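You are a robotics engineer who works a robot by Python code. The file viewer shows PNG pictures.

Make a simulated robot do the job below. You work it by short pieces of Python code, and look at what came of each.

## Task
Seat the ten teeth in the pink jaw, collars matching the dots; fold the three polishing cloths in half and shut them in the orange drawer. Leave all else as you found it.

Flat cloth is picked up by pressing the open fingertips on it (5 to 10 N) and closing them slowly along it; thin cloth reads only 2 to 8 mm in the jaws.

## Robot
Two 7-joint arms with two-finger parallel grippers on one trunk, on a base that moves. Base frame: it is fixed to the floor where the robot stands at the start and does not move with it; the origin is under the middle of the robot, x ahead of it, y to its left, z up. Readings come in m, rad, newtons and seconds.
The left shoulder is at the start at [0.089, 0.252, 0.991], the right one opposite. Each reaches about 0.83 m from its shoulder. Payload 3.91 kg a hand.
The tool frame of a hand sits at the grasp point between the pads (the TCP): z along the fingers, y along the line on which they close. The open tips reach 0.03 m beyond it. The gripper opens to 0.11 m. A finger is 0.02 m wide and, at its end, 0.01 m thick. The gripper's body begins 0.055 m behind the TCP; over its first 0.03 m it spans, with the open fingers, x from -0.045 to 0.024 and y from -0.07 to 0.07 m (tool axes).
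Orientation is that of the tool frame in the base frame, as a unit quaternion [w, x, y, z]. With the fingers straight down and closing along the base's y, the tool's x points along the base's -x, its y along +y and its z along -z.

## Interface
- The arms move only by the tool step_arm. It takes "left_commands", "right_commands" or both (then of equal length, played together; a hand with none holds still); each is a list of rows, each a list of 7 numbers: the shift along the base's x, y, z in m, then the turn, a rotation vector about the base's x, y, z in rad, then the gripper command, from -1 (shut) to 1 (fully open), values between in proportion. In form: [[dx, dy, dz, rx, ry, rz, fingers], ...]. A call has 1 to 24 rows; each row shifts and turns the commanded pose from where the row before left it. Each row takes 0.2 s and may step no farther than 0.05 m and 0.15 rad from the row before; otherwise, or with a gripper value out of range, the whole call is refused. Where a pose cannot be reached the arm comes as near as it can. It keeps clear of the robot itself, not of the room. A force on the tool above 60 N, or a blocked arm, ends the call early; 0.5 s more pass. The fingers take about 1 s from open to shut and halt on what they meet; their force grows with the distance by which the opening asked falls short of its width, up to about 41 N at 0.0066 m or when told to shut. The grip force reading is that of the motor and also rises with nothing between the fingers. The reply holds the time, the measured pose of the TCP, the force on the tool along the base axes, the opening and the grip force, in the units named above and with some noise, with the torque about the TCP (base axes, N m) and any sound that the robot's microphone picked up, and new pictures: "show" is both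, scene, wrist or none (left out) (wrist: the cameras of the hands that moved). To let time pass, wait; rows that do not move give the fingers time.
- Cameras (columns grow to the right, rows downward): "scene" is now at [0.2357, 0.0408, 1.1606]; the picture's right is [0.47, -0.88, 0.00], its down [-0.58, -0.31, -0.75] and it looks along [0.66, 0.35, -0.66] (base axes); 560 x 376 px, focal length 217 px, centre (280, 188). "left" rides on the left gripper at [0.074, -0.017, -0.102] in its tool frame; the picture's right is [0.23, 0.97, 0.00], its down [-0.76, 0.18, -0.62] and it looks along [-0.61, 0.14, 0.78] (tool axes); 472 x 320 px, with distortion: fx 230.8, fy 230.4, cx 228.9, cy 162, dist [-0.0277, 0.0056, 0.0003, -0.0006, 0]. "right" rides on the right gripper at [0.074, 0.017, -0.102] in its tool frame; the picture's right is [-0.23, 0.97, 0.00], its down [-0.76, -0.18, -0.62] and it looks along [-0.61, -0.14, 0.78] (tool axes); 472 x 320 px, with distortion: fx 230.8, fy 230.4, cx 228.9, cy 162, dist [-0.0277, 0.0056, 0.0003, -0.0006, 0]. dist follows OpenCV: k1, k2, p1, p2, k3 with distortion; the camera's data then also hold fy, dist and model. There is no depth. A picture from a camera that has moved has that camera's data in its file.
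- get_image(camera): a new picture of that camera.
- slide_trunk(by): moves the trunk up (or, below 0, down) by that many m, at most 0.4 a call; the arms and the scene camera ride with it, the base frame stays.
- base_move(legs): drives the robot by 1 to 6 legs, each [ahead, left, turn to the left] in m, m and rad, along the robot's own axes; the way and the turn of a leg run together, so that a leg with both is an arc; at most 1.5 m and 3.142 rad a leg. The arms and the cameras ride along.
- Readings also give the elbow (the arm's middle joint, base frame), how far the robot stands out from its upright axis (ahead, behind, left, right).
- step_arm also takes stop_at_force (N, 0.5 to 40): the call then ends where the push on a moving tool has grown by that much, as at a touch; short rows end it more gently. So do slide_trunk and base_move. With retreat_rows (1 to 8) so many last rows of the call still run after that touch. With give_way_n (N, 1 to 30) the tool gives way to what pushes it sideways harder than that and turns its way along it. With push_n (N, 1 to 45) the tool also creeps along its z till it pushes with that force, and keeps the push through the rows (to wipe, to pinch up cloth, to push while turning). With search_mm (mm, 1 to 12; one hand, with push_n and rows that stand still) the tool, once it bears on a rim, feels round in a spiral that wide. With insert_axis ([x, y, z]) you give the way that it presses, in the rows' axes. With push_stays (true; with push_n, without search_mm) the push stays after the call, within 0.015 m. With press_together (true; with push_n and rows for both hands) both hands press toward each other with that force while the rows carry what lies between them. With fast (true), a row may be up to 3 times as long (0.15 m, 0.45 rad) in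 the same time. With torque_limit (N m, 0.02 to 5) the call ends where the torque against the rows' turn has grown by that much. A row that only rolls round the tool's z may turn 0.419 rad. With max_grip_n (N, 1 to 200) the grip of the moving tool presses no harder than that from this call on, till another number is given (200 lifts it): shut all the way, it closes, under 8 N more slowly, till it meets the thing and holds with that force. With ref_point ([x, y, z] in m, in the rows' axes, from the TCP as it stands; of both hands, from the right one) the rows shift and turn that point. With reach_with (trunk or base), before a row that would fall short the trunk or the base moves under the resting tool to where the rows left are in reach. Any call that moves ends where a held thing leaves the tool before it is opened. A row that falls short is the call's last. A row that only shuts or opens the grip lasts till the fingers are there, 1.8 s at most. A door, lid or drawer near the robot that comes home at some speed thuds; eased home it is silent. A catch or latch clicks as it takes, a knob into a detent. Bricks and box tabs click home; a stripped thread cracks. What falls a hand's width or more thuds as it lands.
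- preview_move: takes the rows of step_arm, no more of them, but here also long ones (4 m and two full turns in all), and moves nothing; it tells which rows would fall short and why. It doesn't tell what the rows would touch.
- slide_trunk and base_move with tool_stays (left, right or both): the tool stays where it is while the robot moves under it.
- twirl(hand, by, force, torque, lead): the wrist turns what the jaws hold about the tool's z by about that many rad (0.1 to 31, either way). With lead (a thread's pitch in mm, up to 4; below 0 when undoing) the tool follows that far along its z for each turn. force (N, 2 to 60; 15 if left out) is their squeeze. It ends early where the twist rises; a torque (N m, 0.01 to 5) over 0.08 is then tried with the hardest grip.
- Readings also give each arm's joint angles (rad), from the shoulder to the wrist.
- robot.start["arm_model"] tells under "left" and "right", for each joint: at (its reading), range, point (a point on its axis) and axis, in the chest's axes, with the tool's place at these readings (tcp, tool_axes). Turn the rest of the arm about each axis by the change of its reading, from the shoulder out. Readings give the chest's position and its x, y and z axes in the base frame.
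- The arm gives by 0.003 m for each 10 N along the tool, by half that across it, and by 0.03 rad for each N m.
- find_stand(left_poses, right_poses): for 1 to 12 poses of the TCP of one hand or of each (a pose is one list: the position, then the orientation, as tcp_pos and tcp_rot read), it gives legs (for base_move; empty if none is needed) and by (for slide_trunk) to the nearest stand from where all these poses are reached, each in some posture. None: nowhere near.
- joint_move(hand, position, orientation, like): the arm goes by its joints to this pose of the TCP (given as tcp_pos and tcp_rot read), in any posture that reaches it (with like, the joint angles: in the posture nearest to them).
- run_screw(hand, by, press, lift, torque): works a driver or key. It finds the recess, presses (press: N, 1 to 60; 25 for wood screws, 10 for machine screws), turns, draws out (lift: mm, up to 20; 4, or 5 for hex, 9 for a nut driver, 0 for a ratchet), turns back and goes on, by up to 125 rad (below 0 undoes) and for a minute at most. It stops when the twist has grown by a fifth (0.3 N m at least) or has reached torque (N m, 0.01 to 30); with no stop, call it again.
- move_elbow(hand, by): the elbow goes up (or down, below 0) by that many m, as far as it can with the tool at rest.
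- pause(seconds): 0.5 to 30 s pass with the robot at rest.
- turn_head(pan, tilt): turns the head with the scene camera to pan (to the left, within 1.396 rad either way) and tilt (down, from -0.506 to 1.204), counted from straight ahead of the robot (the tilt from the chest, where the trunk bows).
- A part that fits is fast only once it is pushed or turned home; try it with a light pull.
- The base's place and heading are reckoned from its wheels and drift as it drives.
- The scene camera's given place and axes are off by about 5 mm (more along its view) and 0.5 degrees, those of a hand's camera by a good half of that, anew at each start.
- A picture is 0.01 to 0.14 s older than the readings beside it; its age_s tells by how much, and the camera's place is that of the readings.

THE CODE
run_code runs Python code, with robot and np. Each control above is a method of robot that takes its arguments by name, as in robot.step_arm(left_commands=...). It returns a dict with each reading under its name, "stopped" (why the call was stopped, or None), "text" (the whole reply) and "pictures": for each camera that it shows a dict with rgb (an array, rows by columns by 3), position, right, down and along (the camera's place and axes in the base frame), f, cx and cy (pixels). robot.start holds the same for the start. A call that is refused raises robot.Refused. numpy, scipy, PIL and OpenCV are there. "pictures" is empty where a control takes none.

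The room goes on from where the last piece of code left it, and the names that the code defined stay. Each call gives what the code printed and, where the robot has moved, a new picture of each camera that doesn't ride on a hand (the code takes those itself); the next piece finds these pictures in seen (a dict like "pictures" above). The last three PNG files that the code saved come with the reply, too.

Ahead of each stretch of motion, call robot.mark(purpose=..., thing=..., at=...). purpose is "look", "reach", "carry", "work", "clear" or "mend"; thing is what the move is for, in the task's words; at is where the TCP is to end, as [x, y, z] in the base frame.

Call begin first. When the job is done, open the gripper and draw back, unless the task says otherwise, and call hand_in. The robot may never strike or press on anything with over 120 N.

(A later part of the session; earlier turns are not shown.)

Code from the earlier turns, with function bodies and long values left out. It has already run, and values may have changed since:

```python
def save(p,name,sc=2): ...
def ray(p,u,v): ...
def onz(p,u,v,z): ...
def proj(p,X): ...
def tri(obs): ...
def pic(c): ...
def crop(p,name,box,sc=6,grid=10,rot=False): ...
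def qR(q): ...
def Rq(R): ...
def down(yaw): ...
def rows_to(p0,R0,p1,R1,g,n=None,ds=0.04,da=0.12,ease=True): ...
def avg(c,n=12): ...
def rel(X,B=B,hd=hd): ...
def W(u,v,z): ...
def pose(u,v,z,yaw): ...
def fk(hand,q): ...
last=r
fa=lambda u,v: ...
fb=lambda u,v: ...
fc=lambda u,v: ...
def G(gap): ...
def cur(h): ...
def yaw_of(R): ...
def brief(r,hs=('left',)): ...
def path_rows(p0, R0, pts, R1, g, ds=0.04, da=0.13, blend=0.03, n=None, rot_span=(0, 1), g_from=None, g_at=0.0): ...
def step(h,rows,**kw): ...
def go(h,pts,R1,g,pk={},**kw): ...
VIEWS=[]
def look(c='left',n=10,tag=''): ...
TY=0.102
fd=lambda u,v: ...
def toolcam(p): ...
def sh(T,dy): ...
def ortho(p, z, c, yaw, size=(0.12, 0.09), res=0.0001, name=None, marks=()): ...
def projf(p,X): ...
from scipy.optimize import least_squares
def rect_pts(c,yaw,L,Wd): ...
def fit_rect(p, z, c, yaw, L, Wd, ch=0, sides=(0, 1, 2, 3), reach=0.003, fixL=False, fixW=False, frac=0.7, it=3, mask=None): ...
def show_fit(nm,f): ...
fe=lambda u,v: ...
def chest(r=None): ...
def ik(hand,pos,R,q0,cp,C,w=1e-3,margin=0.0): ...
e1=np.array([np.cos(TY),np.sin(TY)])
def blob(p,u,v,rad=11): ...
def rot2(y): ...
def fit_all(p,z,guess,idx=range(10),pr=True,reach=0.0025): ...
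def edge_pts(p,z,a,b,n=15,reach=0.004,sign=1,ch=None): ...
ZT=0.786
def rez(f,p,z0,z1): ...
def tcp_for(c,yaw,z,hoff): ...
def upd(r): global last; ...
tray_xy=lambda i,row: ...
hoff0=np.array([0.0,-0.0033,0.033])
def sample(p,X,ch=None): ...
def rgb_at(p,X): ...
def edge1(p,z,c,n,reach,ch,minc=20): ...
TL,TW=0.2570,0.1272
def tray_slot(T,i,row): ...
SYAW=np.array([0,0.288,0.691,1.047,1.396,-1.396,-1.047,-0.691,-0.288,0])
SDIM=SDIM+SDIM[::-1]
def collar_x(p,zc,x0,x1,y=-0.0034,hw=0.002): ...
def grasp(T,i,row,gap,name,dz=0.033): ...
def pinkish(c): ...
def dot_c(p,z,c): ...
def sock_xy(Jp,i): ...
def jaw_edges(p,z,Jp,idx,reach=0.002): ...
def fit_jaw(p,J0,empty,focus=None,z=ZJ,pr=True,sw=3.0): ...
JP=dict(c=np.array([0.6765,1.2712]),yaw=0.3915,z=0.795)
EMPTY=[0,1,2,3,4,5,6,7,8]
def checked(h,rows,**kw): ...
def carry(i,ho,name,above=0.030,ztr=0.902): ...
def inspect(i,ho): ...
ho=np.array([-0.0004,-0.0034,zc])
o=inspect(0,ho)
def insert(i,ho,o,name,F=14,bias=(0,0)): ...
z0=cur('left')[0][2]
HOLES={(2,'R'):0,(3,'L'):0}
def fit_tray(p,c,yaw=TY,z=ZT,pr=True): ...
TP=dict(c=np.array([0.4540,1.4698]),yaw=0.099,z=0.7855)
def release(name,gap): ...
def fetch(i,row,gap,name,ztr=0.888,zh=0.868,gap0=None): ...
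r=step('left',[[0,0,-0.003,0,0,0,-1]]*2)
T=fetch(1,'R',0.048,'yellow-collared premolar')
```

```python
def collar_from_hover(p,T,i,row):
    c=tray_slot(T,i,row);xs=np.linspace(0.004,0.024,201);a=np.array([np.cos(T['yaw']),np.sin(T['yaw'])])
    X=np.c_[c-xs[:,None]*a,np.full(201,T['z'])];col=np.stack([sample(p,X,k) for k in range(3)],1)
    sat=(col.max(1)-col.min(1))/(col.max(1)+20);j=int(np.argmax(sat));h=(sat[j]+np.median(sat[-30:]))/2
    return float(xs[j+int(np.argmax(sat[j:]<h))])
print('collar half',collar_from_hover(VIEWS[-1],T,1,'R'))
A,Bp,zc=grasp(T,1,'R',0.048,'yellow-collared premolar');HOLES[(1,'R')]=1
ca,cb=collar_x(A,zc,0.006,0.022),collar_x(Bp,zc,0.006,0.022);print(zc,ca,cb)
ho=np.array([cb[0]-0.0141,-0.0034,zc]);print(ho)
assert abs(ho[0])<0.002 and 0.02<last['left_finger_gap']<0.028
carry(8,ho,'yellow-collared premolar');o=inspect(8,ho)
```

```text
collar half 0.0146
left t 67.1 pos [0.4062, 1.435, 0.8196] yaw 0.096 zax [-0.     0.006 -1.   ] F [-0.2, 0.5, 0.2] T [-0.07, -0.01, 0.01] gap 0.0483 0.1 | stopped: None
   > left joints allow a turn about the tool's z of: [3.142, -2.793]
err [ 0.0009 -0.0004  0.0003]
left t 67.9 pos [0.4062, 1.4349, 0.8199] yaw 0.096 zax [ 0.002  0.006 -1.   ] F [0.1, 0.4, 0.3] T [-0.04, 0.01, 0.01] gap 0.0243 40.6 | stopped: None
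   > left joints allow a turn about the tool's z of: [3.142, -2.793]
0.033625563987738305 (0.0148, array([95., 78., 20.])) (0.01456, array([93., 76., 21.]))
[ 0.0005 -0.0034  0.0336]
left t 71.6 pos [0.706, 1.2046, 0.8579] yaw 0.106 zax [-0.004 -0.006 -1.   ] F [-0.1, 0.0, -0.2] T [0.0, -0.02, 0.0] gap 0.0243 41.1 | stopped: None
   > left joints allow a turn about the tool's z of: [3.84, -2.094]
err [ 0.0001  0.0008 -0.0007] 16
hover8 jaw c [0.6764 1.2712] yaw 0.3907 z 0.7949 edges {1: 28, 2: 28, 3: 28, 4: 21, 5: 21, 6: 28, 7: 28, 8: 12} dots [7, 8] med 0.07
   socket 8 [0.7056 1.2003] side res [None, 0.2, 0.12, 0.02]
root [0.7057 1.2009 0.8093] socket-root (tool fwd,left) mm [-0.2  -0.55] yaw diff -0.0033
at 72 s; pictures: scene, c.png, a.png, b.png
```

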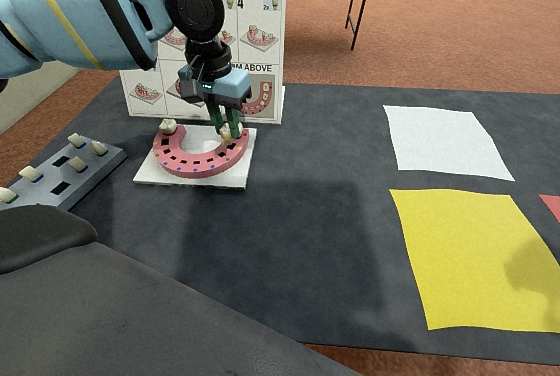

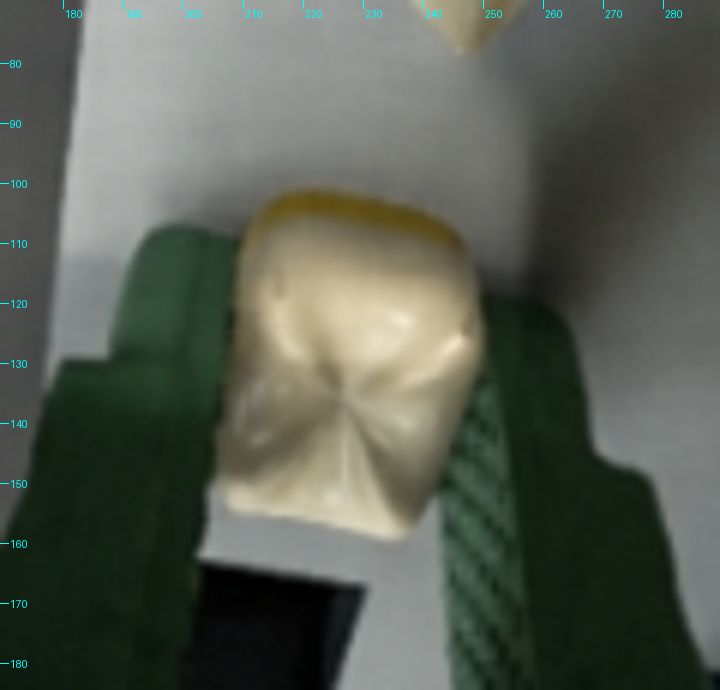

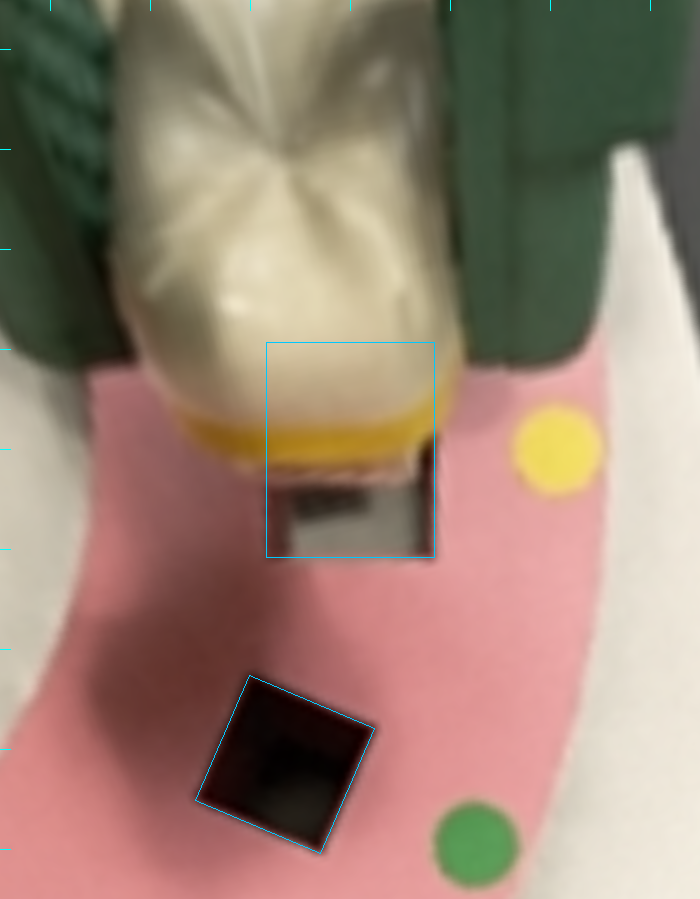

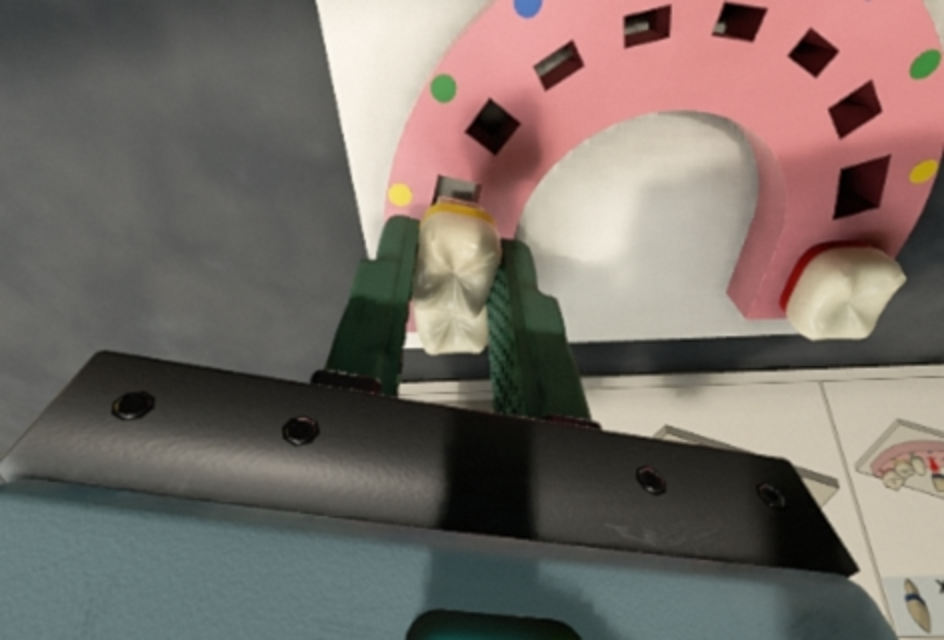

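```python
ho[0]=0.0003
gap=insert(8,ho,o,'yellow-collared premolar')
if abs(gap)<0.0012:
    release('yellow-collared premolar',0.046);EMPTY.remove(8)
    T=fetch(0,'L',0.046,'second yellow-collared premolar')
```

```text
left t 74.0 pos [0.7059, 1.2034, 0.8283] yaw 0.104 zax [ 0.    -0.002 -1.   ] F [-1.6, -0.4, 3.6] T [0.0, 0.1, -0.01] gap 0.0243 40.9 | stopped: stopped in row 9 (left hand): the force on the tool changed by as much as was asked; the commanded pose now lies on the row's line, as far along as the tool got
   > left joints allow a turn about the tool's z of: [3.84, -1.92]
   > stopped in row 9 (left hand): the force on the tool changed by as much as was asked; the commanded pose now lies on the row's line, as far along as the tool got
above seat mm -0.2
left t 75.3 pos [0.7056, 1.2036, 0.8291] yaw 0.106 zax [ 0.002 -0.002 -1.   ] F [0.2, -0.2, 0.3] T [0.02, 0.03, -0.01] gap 0.0464 0.1 | stopped: None
   > left joints allow a turn about the tool's z of: [3.84, -2.094]
left t 79.1 pos [0.3481, 1.4943, 0.8678] yaw 0.104 zax [-0.006 -0.002 -1.   ] F [0.1, 0.3, -0.2] T [-0.04, 0.02, 0.0] gap 0.0464 0.2 | stopped: None
   > left joints allow a turn about the tool's z of: [2.793, -3.142]
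err [-0.0001 -0.0003 -0.0002] 17
tray0L tray c [0.454  1.4687] yaw 0.1005 z 0.7859 n [0, 27, 35, 37, 12, 12] med res 0.10
slot-hand mm [ 0.21 -0.92]
at 79 s; pictures: scene, c.png, a.png, b.png
```

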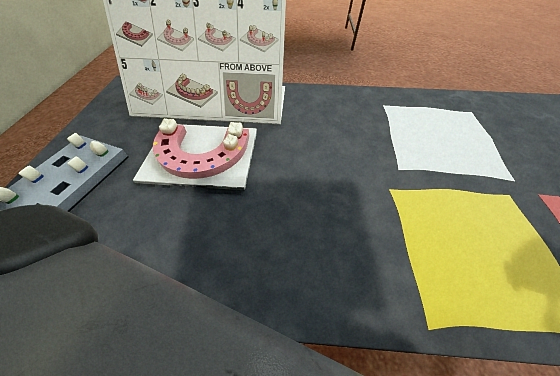

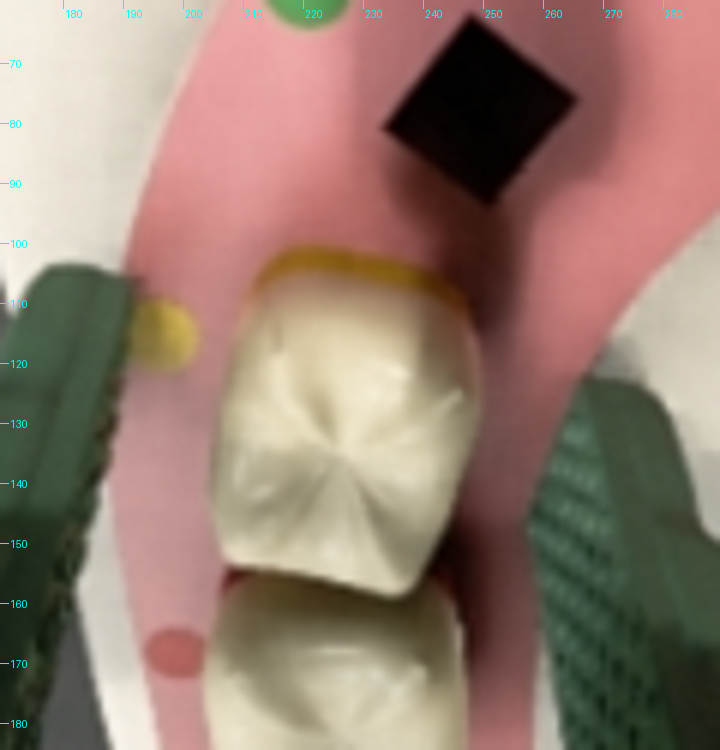

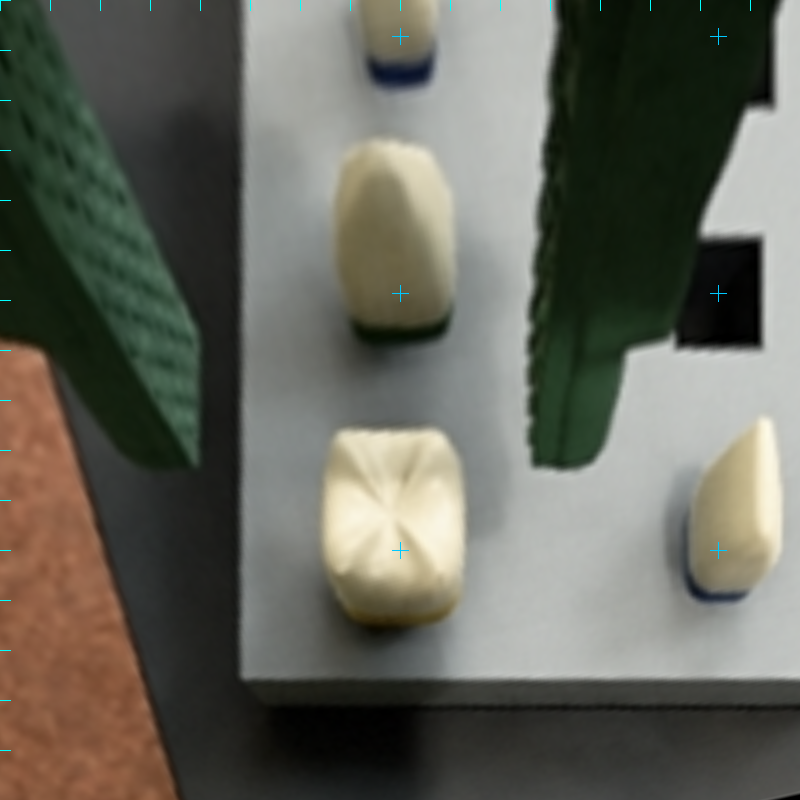

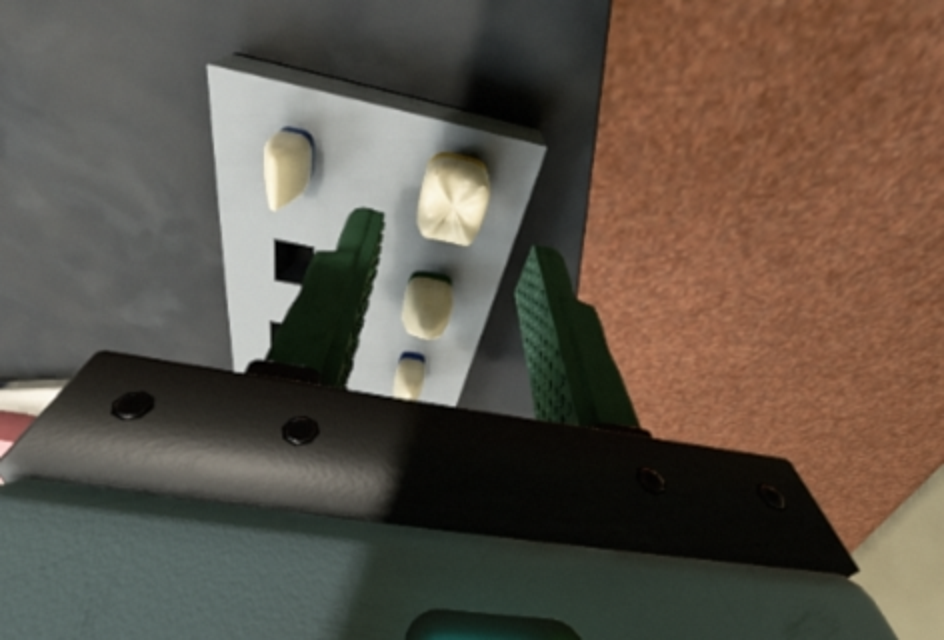

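```python
TP['c']=np.array([0.4540,1.4690])
def grasp(T,i,row,gap,name,dz=0.033):
    p0,R0=cur('left');c=tray_slot(T,i,row);o=R0.apply(hoff0);t=np.array([c[0]-o[0],c[1]-o[1],T['z']+dz])
    robot.mark(purpose='reach',thing=name,at=list(map(float,t)))
    r=step('left',path_rows(p0,R0,[[t[0],t[1],p0[2]-0.012],t],R0,G(gap),n=4,blend=0.01));print('err',cur('left')[0]-t)
    a=look(tag='pre')
    r=step('left',[[0,0,0,0,0,0,-1]])
    b=look(tag='grip');crop(b,'c.png',(170,70,290,185),6,10)
    return a,b,cur('left')[0][2]-T['z']
A,Bp,zc=grasp(T,0,'L',0.046,'second yellow-collared premolar');HOLES[(0,'L')]=1
ca,cb=collar_x(A,zc,0.006,0.022),collar_x(Bp,zc,0.006,0.022);print(zc,ca,cb)
ho=np.array([cb[0]-0.0143,-0.0034,zc]);print(ho)
assert abs(ho[0])<0.002 and 0.02<last['left_finger_gap']<0.028
carry(1,ho,'second yellow-collared premolar');o=inspect(1,ho)
```

```text
left t 80.3 pos [0.3487, 1.4936, 0.8188] yaw 0.104 zax [-0.006 -0.002 -1.   ] F [-0.4, 0.1, 0.0] T [-0.01, -0.05, 0.0] gap 0.0464 0.1 | stopped: None
   > left joints allow a turn about the tool's z of: [2.793, -3.142]
err [ 0.0003  0.0002 -0.0001]
left t 81.1 pos [0.3488, 1.4936, 0.8188] yaw 0.104 zax [-0.006 -0.002 -1.   ] F [-0.2, 0.1, -0.1] T [-0.02, -0.03, 0.01] gap 0.0243 40.7 | stopped: None
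   > left joints allow a turn about the tool's z of: [2.793, -3.142]
0.03293696608403396 (0.0148, array([93., 75., 14.])) (0.015040000000000001, array([91., 73., 15.]))
[ 0.0007 -0.0034  0.0329]
left t 84.5 pos [0.6467, 1.3451, 0.8579] yaw 0.679 zax [ 0.  0. -1.] F [-0.4, 0.0, 0.2] T [0.0, -0.05, 0.0] gap 0.0243 41.3 | stopped: None
   > left joints allow a turn about the tool's z of: [4.189, -1.745]
err [ 0.001  -0.0001 -0.    ] 15
hover1 jaw c [0.6763 1.2708] yaw 0.3911 z 0.7942 edges {1: 14, 2: 28, 3: 19} dots [1, 2] med 0.07
   socket 1 [0.6471 1.3416] side res [None, 0.14, 0.11, 0.07]
root [0.6483 1.342  0.81  ] socket-root (tool fwd,left) mm [-1.15  0.49] yaw diff 0.0002
at 85 s; pictures: scene, c.png, a.png, b.png
```

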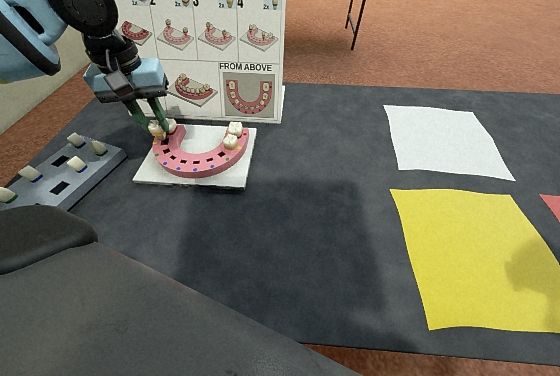

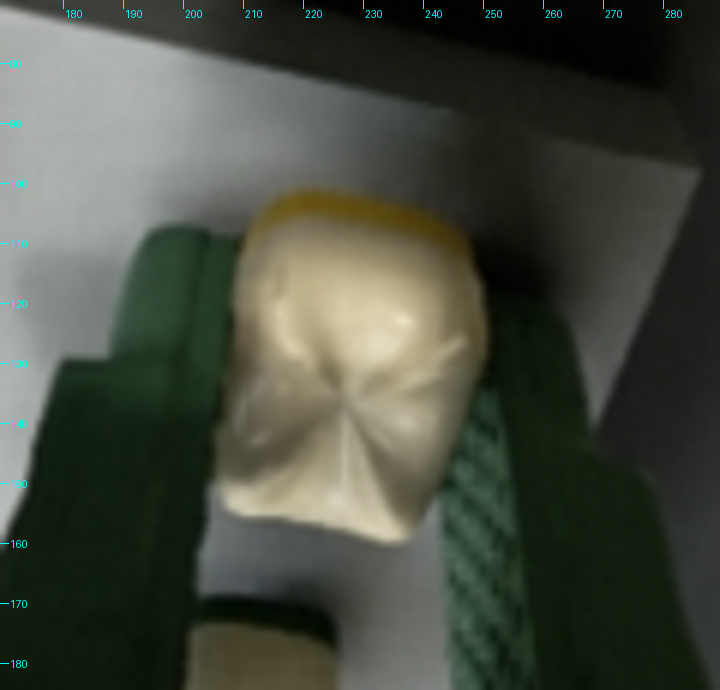

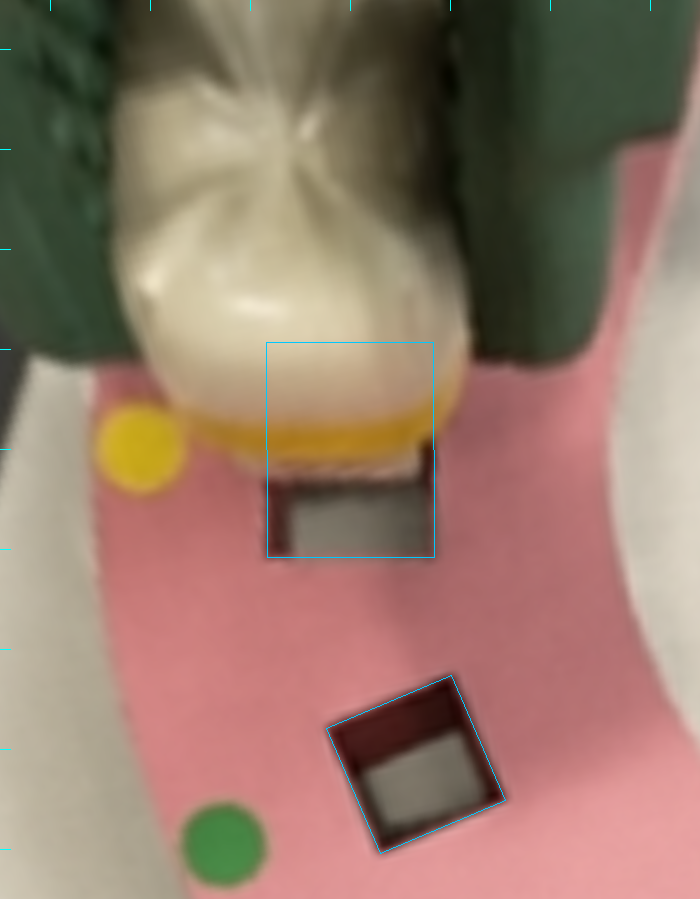

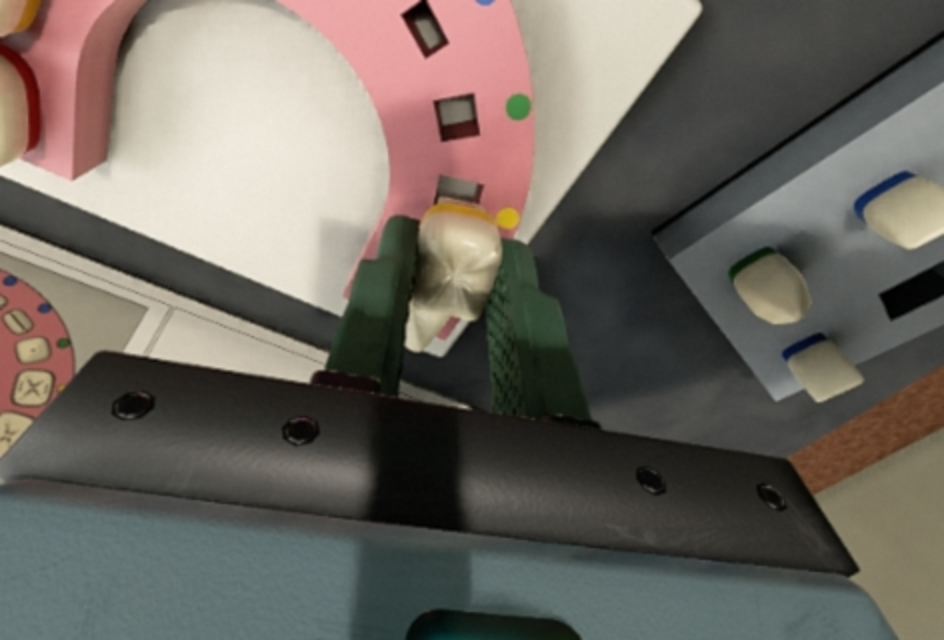

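```python
gap=insert(1,ho,o,'second yellow-collared premolar')
if abs(gap)<0.0012:
    release('second yellow-collared premolar',0.042);EMPTY.remove(1)
    T=fetch(4,'R',0.042,'green-collared canine',zh=0.87)
    print('collar half',collar_from_hover(VIEWS[-1],T,4,'R'))
```

```text
left t 86.9 pos [0.6457, 1.3446, 0.8273] yaw 0.679 zax [ 0.002  0.001 -1.   ] F [0.8, 0.1, 1.4] T [0.07, -0.04, 0.01] gap 0.0243 41.2 | stopped: stopped in row 9 (left hand): the force on the tool changed by as much as was asked; the commanded pose now lies on the row's line, as far along as the tool got
   > left joints allow a turn about the tool's z of: [4.189, -1.745]
   > stopped in row 9 (left hand): the force on the tool changed by as much as was asked; the commanded pose now lies on the row's line, as far along as the tool got
above seat mm 0.1
left t 88.0 pos [0.6445, 1.3446, 0.8287] yaw 0.679 zax [ 0.  0. -1.] F [-0.3, -0.2, 0.3] T [0.03, -0.04, -0.01] gap 0.0426 0.1 | stopped: None
   > left joints allow a turn about the tool's z of: [4.189, -1.745]
left t 90.3 pos [0.5591, 1.451, 0.8702] yaw 0.096 zax [ 0.004  0.004 -1.   ] F [0.0, -0.2, 0.4] T [0.04, 0.0, 0.0] gap 0.0426 0.0 | stopped: None
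   > left joints allow a turn about the tool's z of: [3.316, -2.618]
err [-0.      0.0002  0.0002] 9
tray4R tray c [0.4549 1.4709] yaw 0.0921 z 0.7862 n [23, 0, 28, 19, 12, 12] med res 0.10
slot-hand mm [0.71 0.76]
collar half 0.009500000000000001
at 90 s; pictures: scene, c.png, a.png, b.png
```

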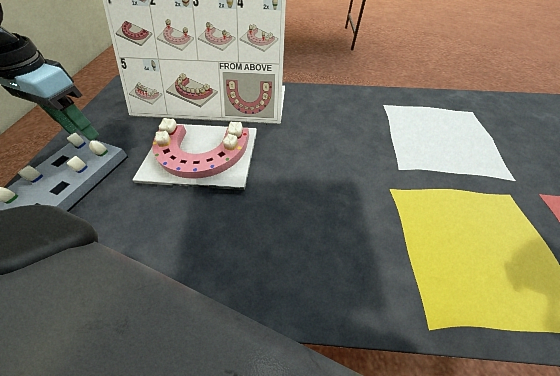

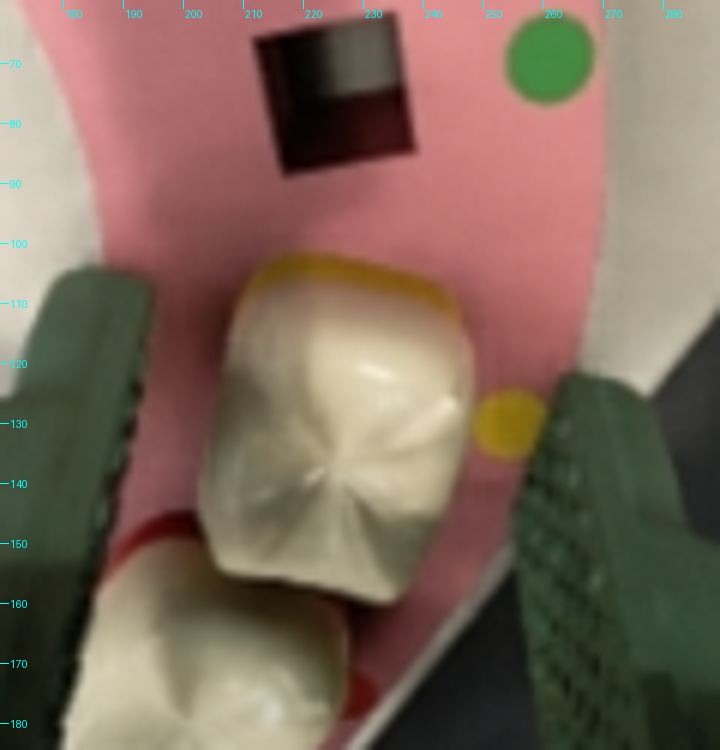

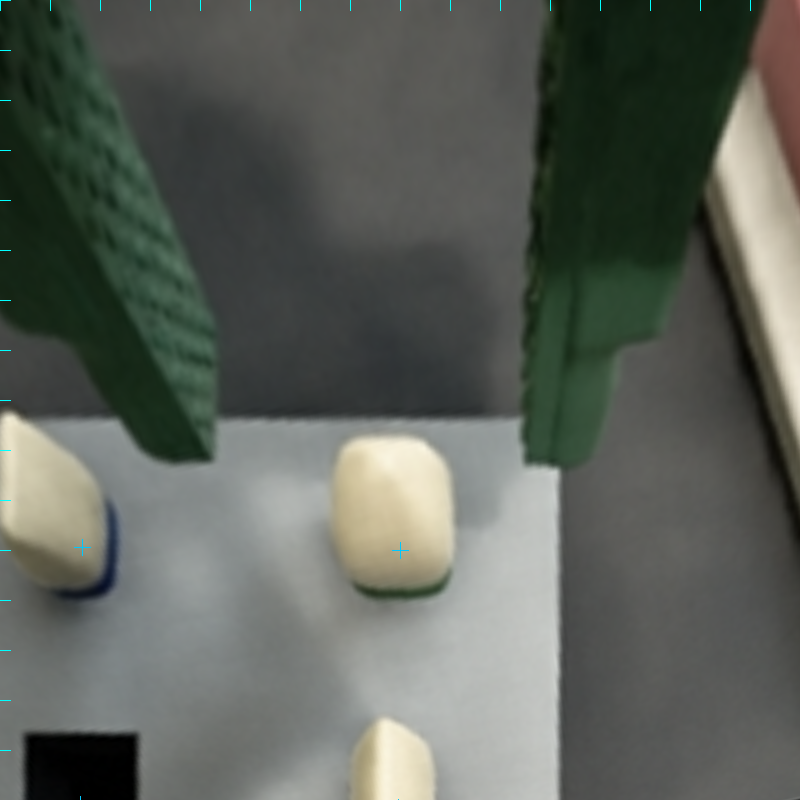

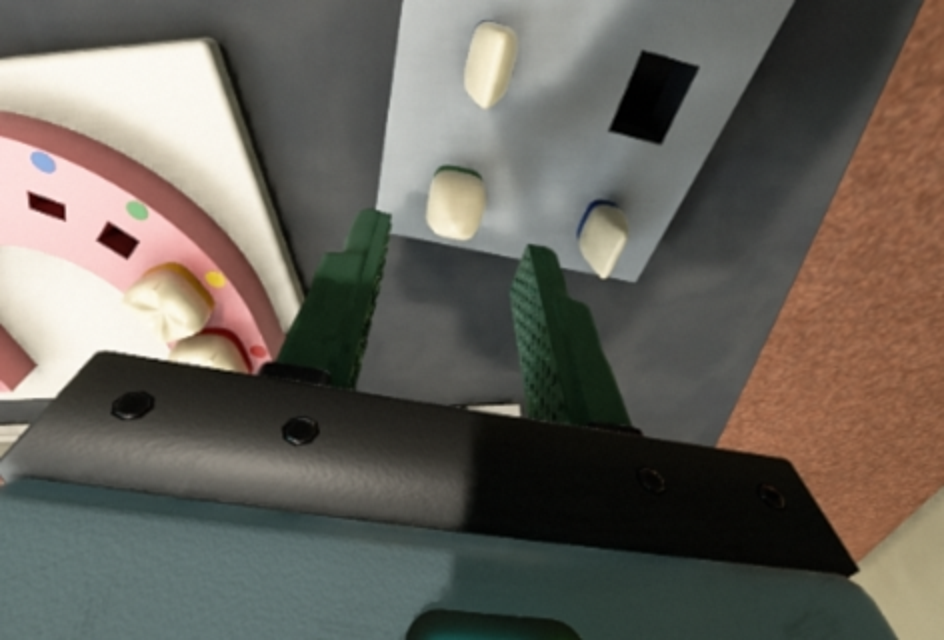

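```python
A,Bp,zc=grasp(T,4,'R',0.042,'green-collared canine');HOLES[(4,'R')]=2
ca,cb=collar_x(A,zc,0.003,0.018),collar_x(Bp,zc,0.003,0.018);print(zc,ca,cb)
ho=np.array([cb[0]-0.0098,-0.0034,zc]);print(ho)
assert abs(ho[0])<0.002 and 0.016<last['left_finger_gap']<0.026
carry(7,ho,'green-collared canine');o=inspect(7,ho)
```

```text
left t 91.5 pos [0.5597, 1.4512, 0.8187] yaw 0.098 zax [ 0.004  0.004 -1.   ] F [-0.3, -0.2, 0.3] T [0.04, -0.03, 0.0] gap 0.0426 0.1 | stopped: None
   > left joints allow a turn about the tool's z of: [3.316, -2.618]
err [-0.     -0.0006 -0.0005]
left t 92.3 pos [0.5597, 1.4513, 0.8188] yaw 0.098 zax [ 0.004  0.004 -1.   ] F [-0.1, -0.1, 0.4] T [0.04, -0.02, 0.0] gap 0.0201 40.7 | stopped: None
   > left joints allow a turn about the tool's z of: [3.316, -2.618]
0.03258698101692814 (0.0087, array([19., 43., 16.])) (0.0087, array([21., 44., 17.]))
[-0.0011 -0.0034  0.0326]
left t 95.3 pos [0.674, 1.207, 0.858] yaw -0.293 zax [-0.004 -0.001 -1.   ] F [-0.4, -0.2, -0.3] T [0.04, -0.06, 0.0] gap 0.0201 40.8 | stopped: None
   > left joints allow a turn about the tool's z of: [3.491, -2.443]
err [ 0.0002 -0.0002  0.0004] 13
hover7 jaw c [0.6757 1.2708] yaw 0.3908 z 0.7942 edges {2: 28, 3: 21, 4: 25, 5: 28, 6: 28, 7: 19} dots [6, 7] med 0.07
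   socket 7 [0.673  1.2032] side res [None, 0.08, 0.02, -0.03]
root [0.6739 1.2034 0.8104] socket-root (tool fwd,left) mm [-0.78 -0.4 ] yaw diff -0.0071
at 95 s; pictures: scene, c.png, a.png, b.png
```

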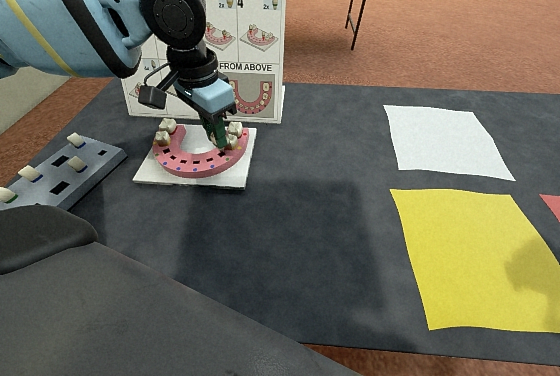

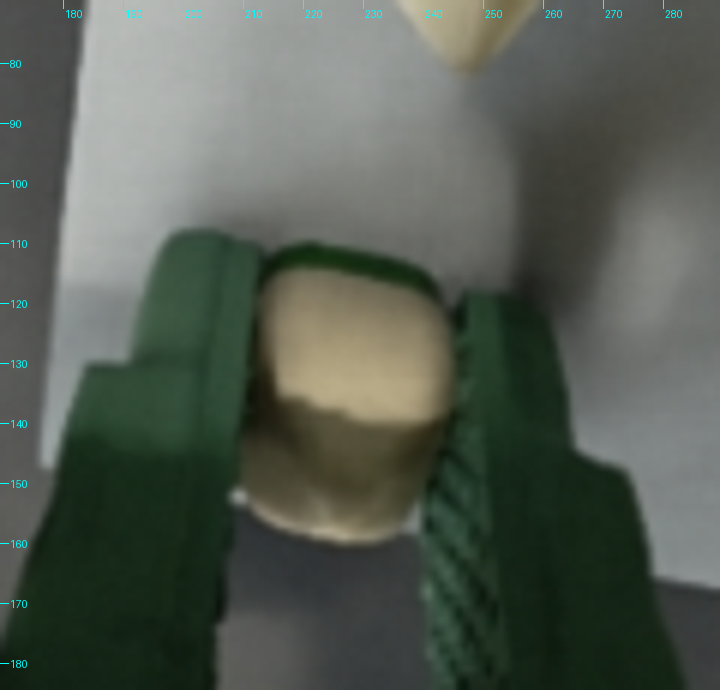

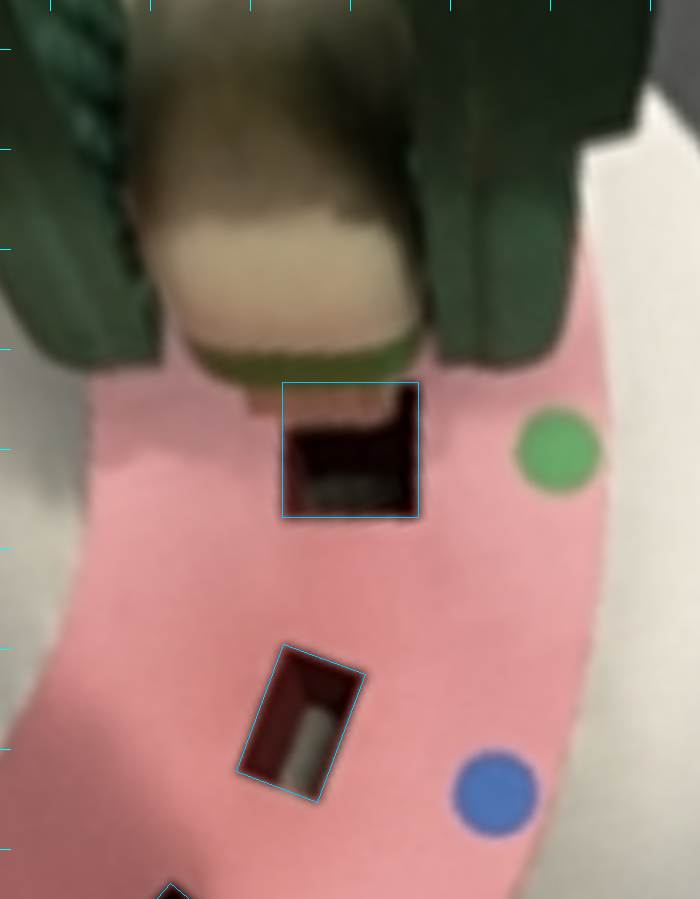

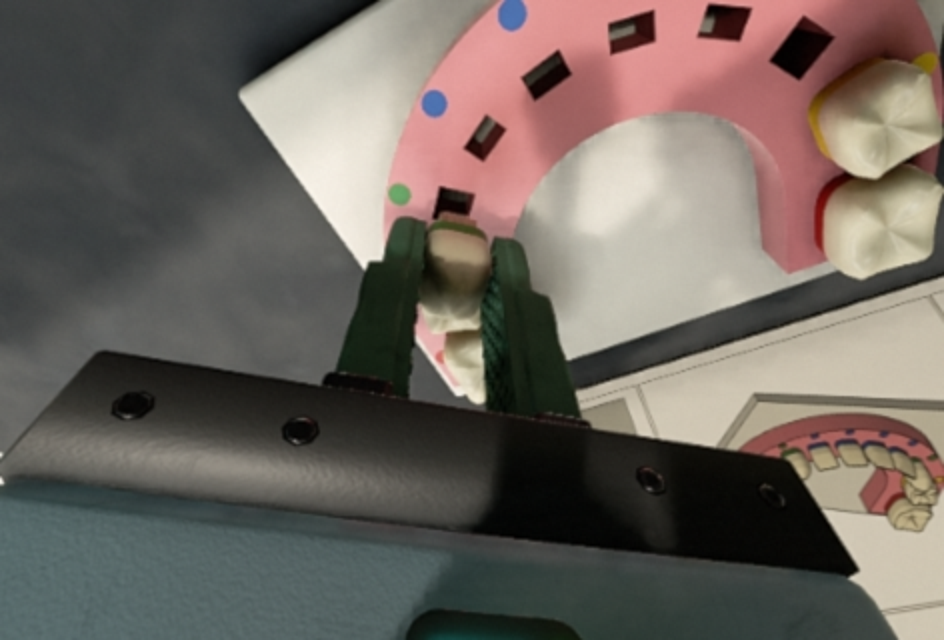

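```python
gap=insert(7,ho,o,'green-collared canine',bias=(-0.0003,0))
if abs(gap)<0.0012:
    release('green-collared canine',0.04);EMPTY.remove(7)
    T=fetch(1,'L',0.04,'second green-collared canine',zh=0.87)
    print('collar half',collar_from_hover(VIEWS[-1],T,1,'L'))
```

```text
left t 97.7 pos [0.6726, 1.2071, 0.8274] yaw -0.301 zax [-0.001 -0.004 -1.   ] F [-2.9, -0.6, 1.4] T [-0.01, 0.08, -0.01] gap 0.0201 41.0 | stopped: stopped in row 9 (left hand): the force on the tool changed by as much as was asked; the commanded pose now lies on the row's line, as far along as the tool got
   > left joints allow a turn about the tool's z of: [3.491, -2.269]
   > stopped in row 9 (left hand): the force on the tool changed by as much as was asked; the commanded pose now lies on the row's line, as far along as the tool got
above seat mm 0.6
left t 98.6 pos [0.6727, 1.2071, 0.8285] yaw -0.301 zax [-0.001 -0.004 -1.   ] F [0.0, 0.1, 0.2] T [-0.01, 0.0, 0.0] gap 0.0403 0.1 | stopped: None
   > left joints allow a turn about the tool's z of: [3.491, -2.443]
left t 102.1 pos [0.3987, 1.4988, 0.8695] yaw 0.094 zax [ 0.  0. -1.] F [0.0, -0.1, 0.0] T [0.02, 0.0, 0.01] gap 0.0403 0.2 | stopped: None
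   > left joints allow a turn about the tool's z of: [2.967, -2.967]
err [-0.0007 -0.     -0.0005] 15
tray1L tray c [0.454 1.469] yaw 0.0978 z 0.7858 n [0, 0, 49, 42, 44, 44] med res 0.17
slot-hand mm [0.74 0.01]
collar half 0.0103
at 102 s; pictures: scene, c.png, a.png, b.png
```

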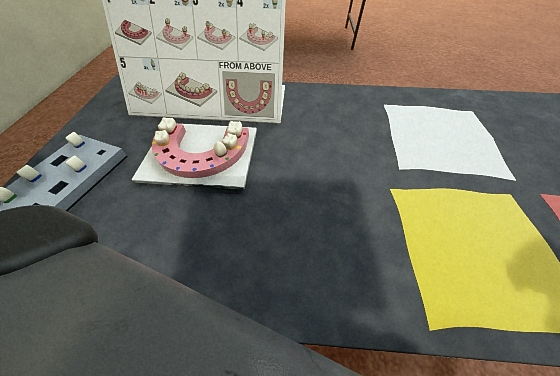

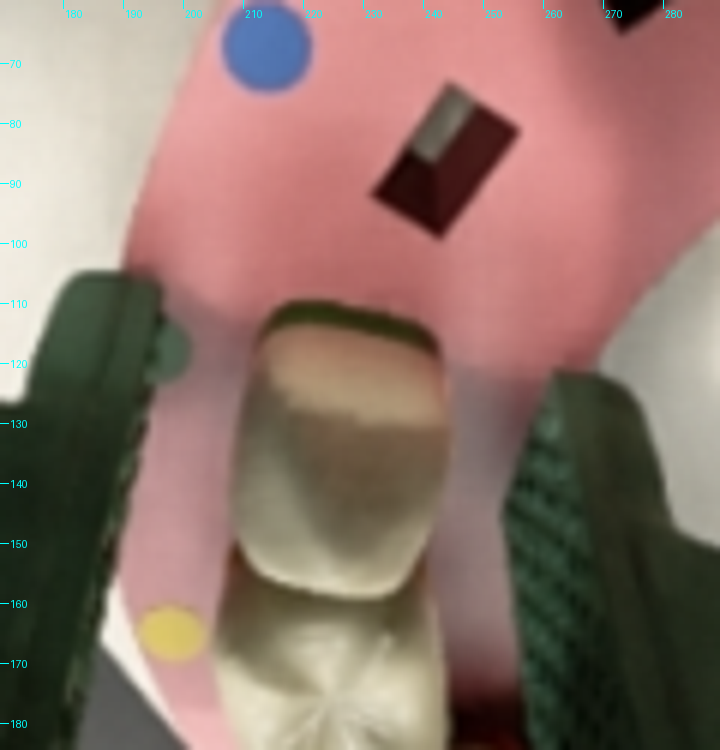

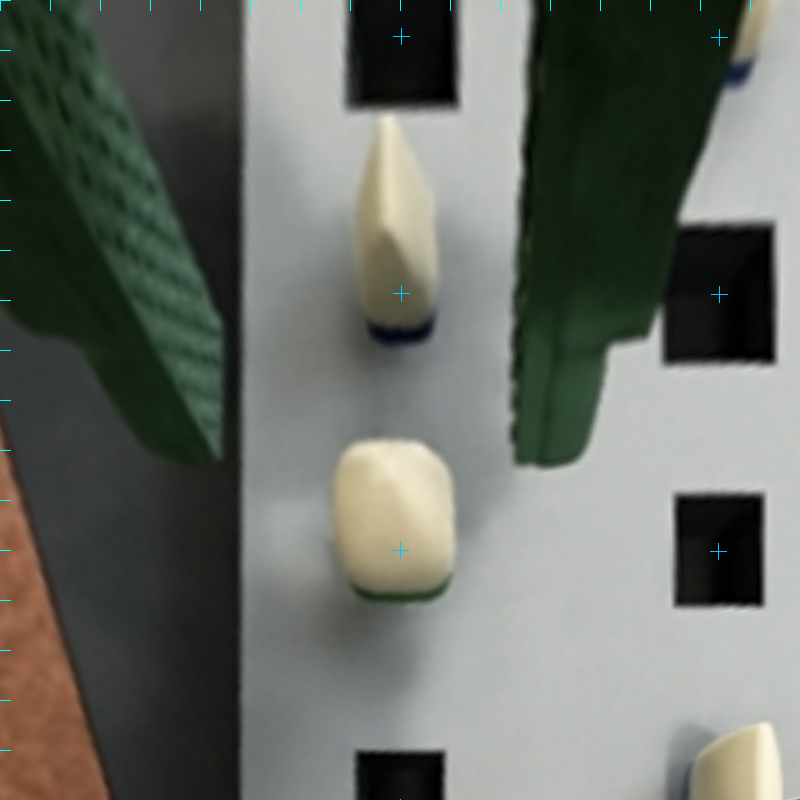

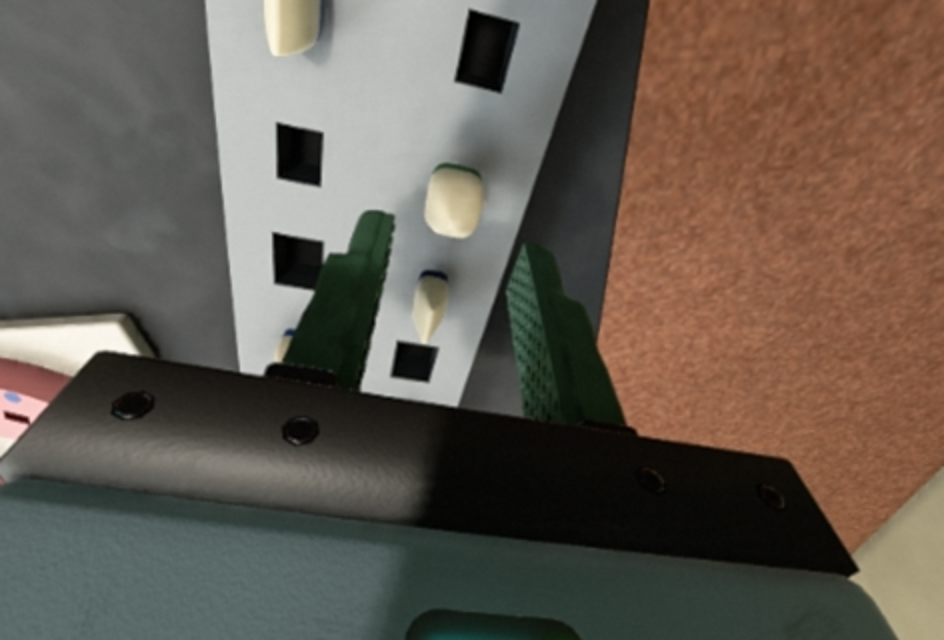

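```python
A,Bp,zc=grasp(T,1,'L',0.04,'second green-collared canine');HOLES[(1,'L')]=2
ca,cb=collar_x(A,zc,0.003,0.018),collar_x(Bp,zc,0.003,0.018);print(zc,ca,cb)
ho=np.array([cb[0]-0.0102,-0.0034,zc]);print(ho)
assert abs(ho[0])<0.002 and 0.016<last['left_finger_gap']<0.026
JP['c']=np.array([0.6761,1.2709]);JP['z']=0.7946
carry(2,ho,'second green-collared canine');o=inspect(2,ho)
```

```text
left t 103.3 pos [0.3998, 1.4988, 0.8193] yaw 0.094 zax [ 0.  0. -1.] F [0.3, 0.2, 0.3] T [-0.03, 0.04, 0.0] gap 0.0403 0.2 | stopped: None
   > left joints allow a turn about the tool's z of: [2.967, -2.967]
err [ 0.0004 -0.0001  0.0005]
left t 103.8 pos [0.3999, 1.4988, 0.8192] yaw 0.094 zax [ 0.  0. -1.] F [0.2, 0.0, 0.3] T [0.0, 0.03, -0.01] gap 0.0201 41.0 | stopped: None
   > left joints allow a turn about the tool's z of: [2.967, -2.967]
0.0333862496103815 (0.009825, array([18., 42., 15.])) (0.009975, array([19., 43., 16.]))
[-0.0002 -0.0034  0.0334]
left t 107.0 pos [0.6234, 1.3188, 0.8584] yaw 1.094 zax [-0.005 -0.003 -1.   ] F [0.0, 0.0, 0.1] T [0.0, 0.0, 0.0] gap 0.0201 40.9 | stopped: None
   > left joints allow a turn about the tool's z of: [4.712, -1.222]
err [-0.      0.0005  0.0004] 14
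hover2 jaw c [0.6762 1.2715] yaw 0.3911 z 0.7934 edges {2: 18, 3: 28, 4: 28} dots [2, 3] med 0.07
   socket 2 [0.6266 1.3175] side res [-1.12, 0.04, 0.11, -0.04]
root [0.6263 1.3173 0.81  ] socket-root (tool fwd,left) mm [ 0.36 -0.21] yaw diff -0.0118
at 107 s; pictures: scene, c.png, a.png, b.png
```

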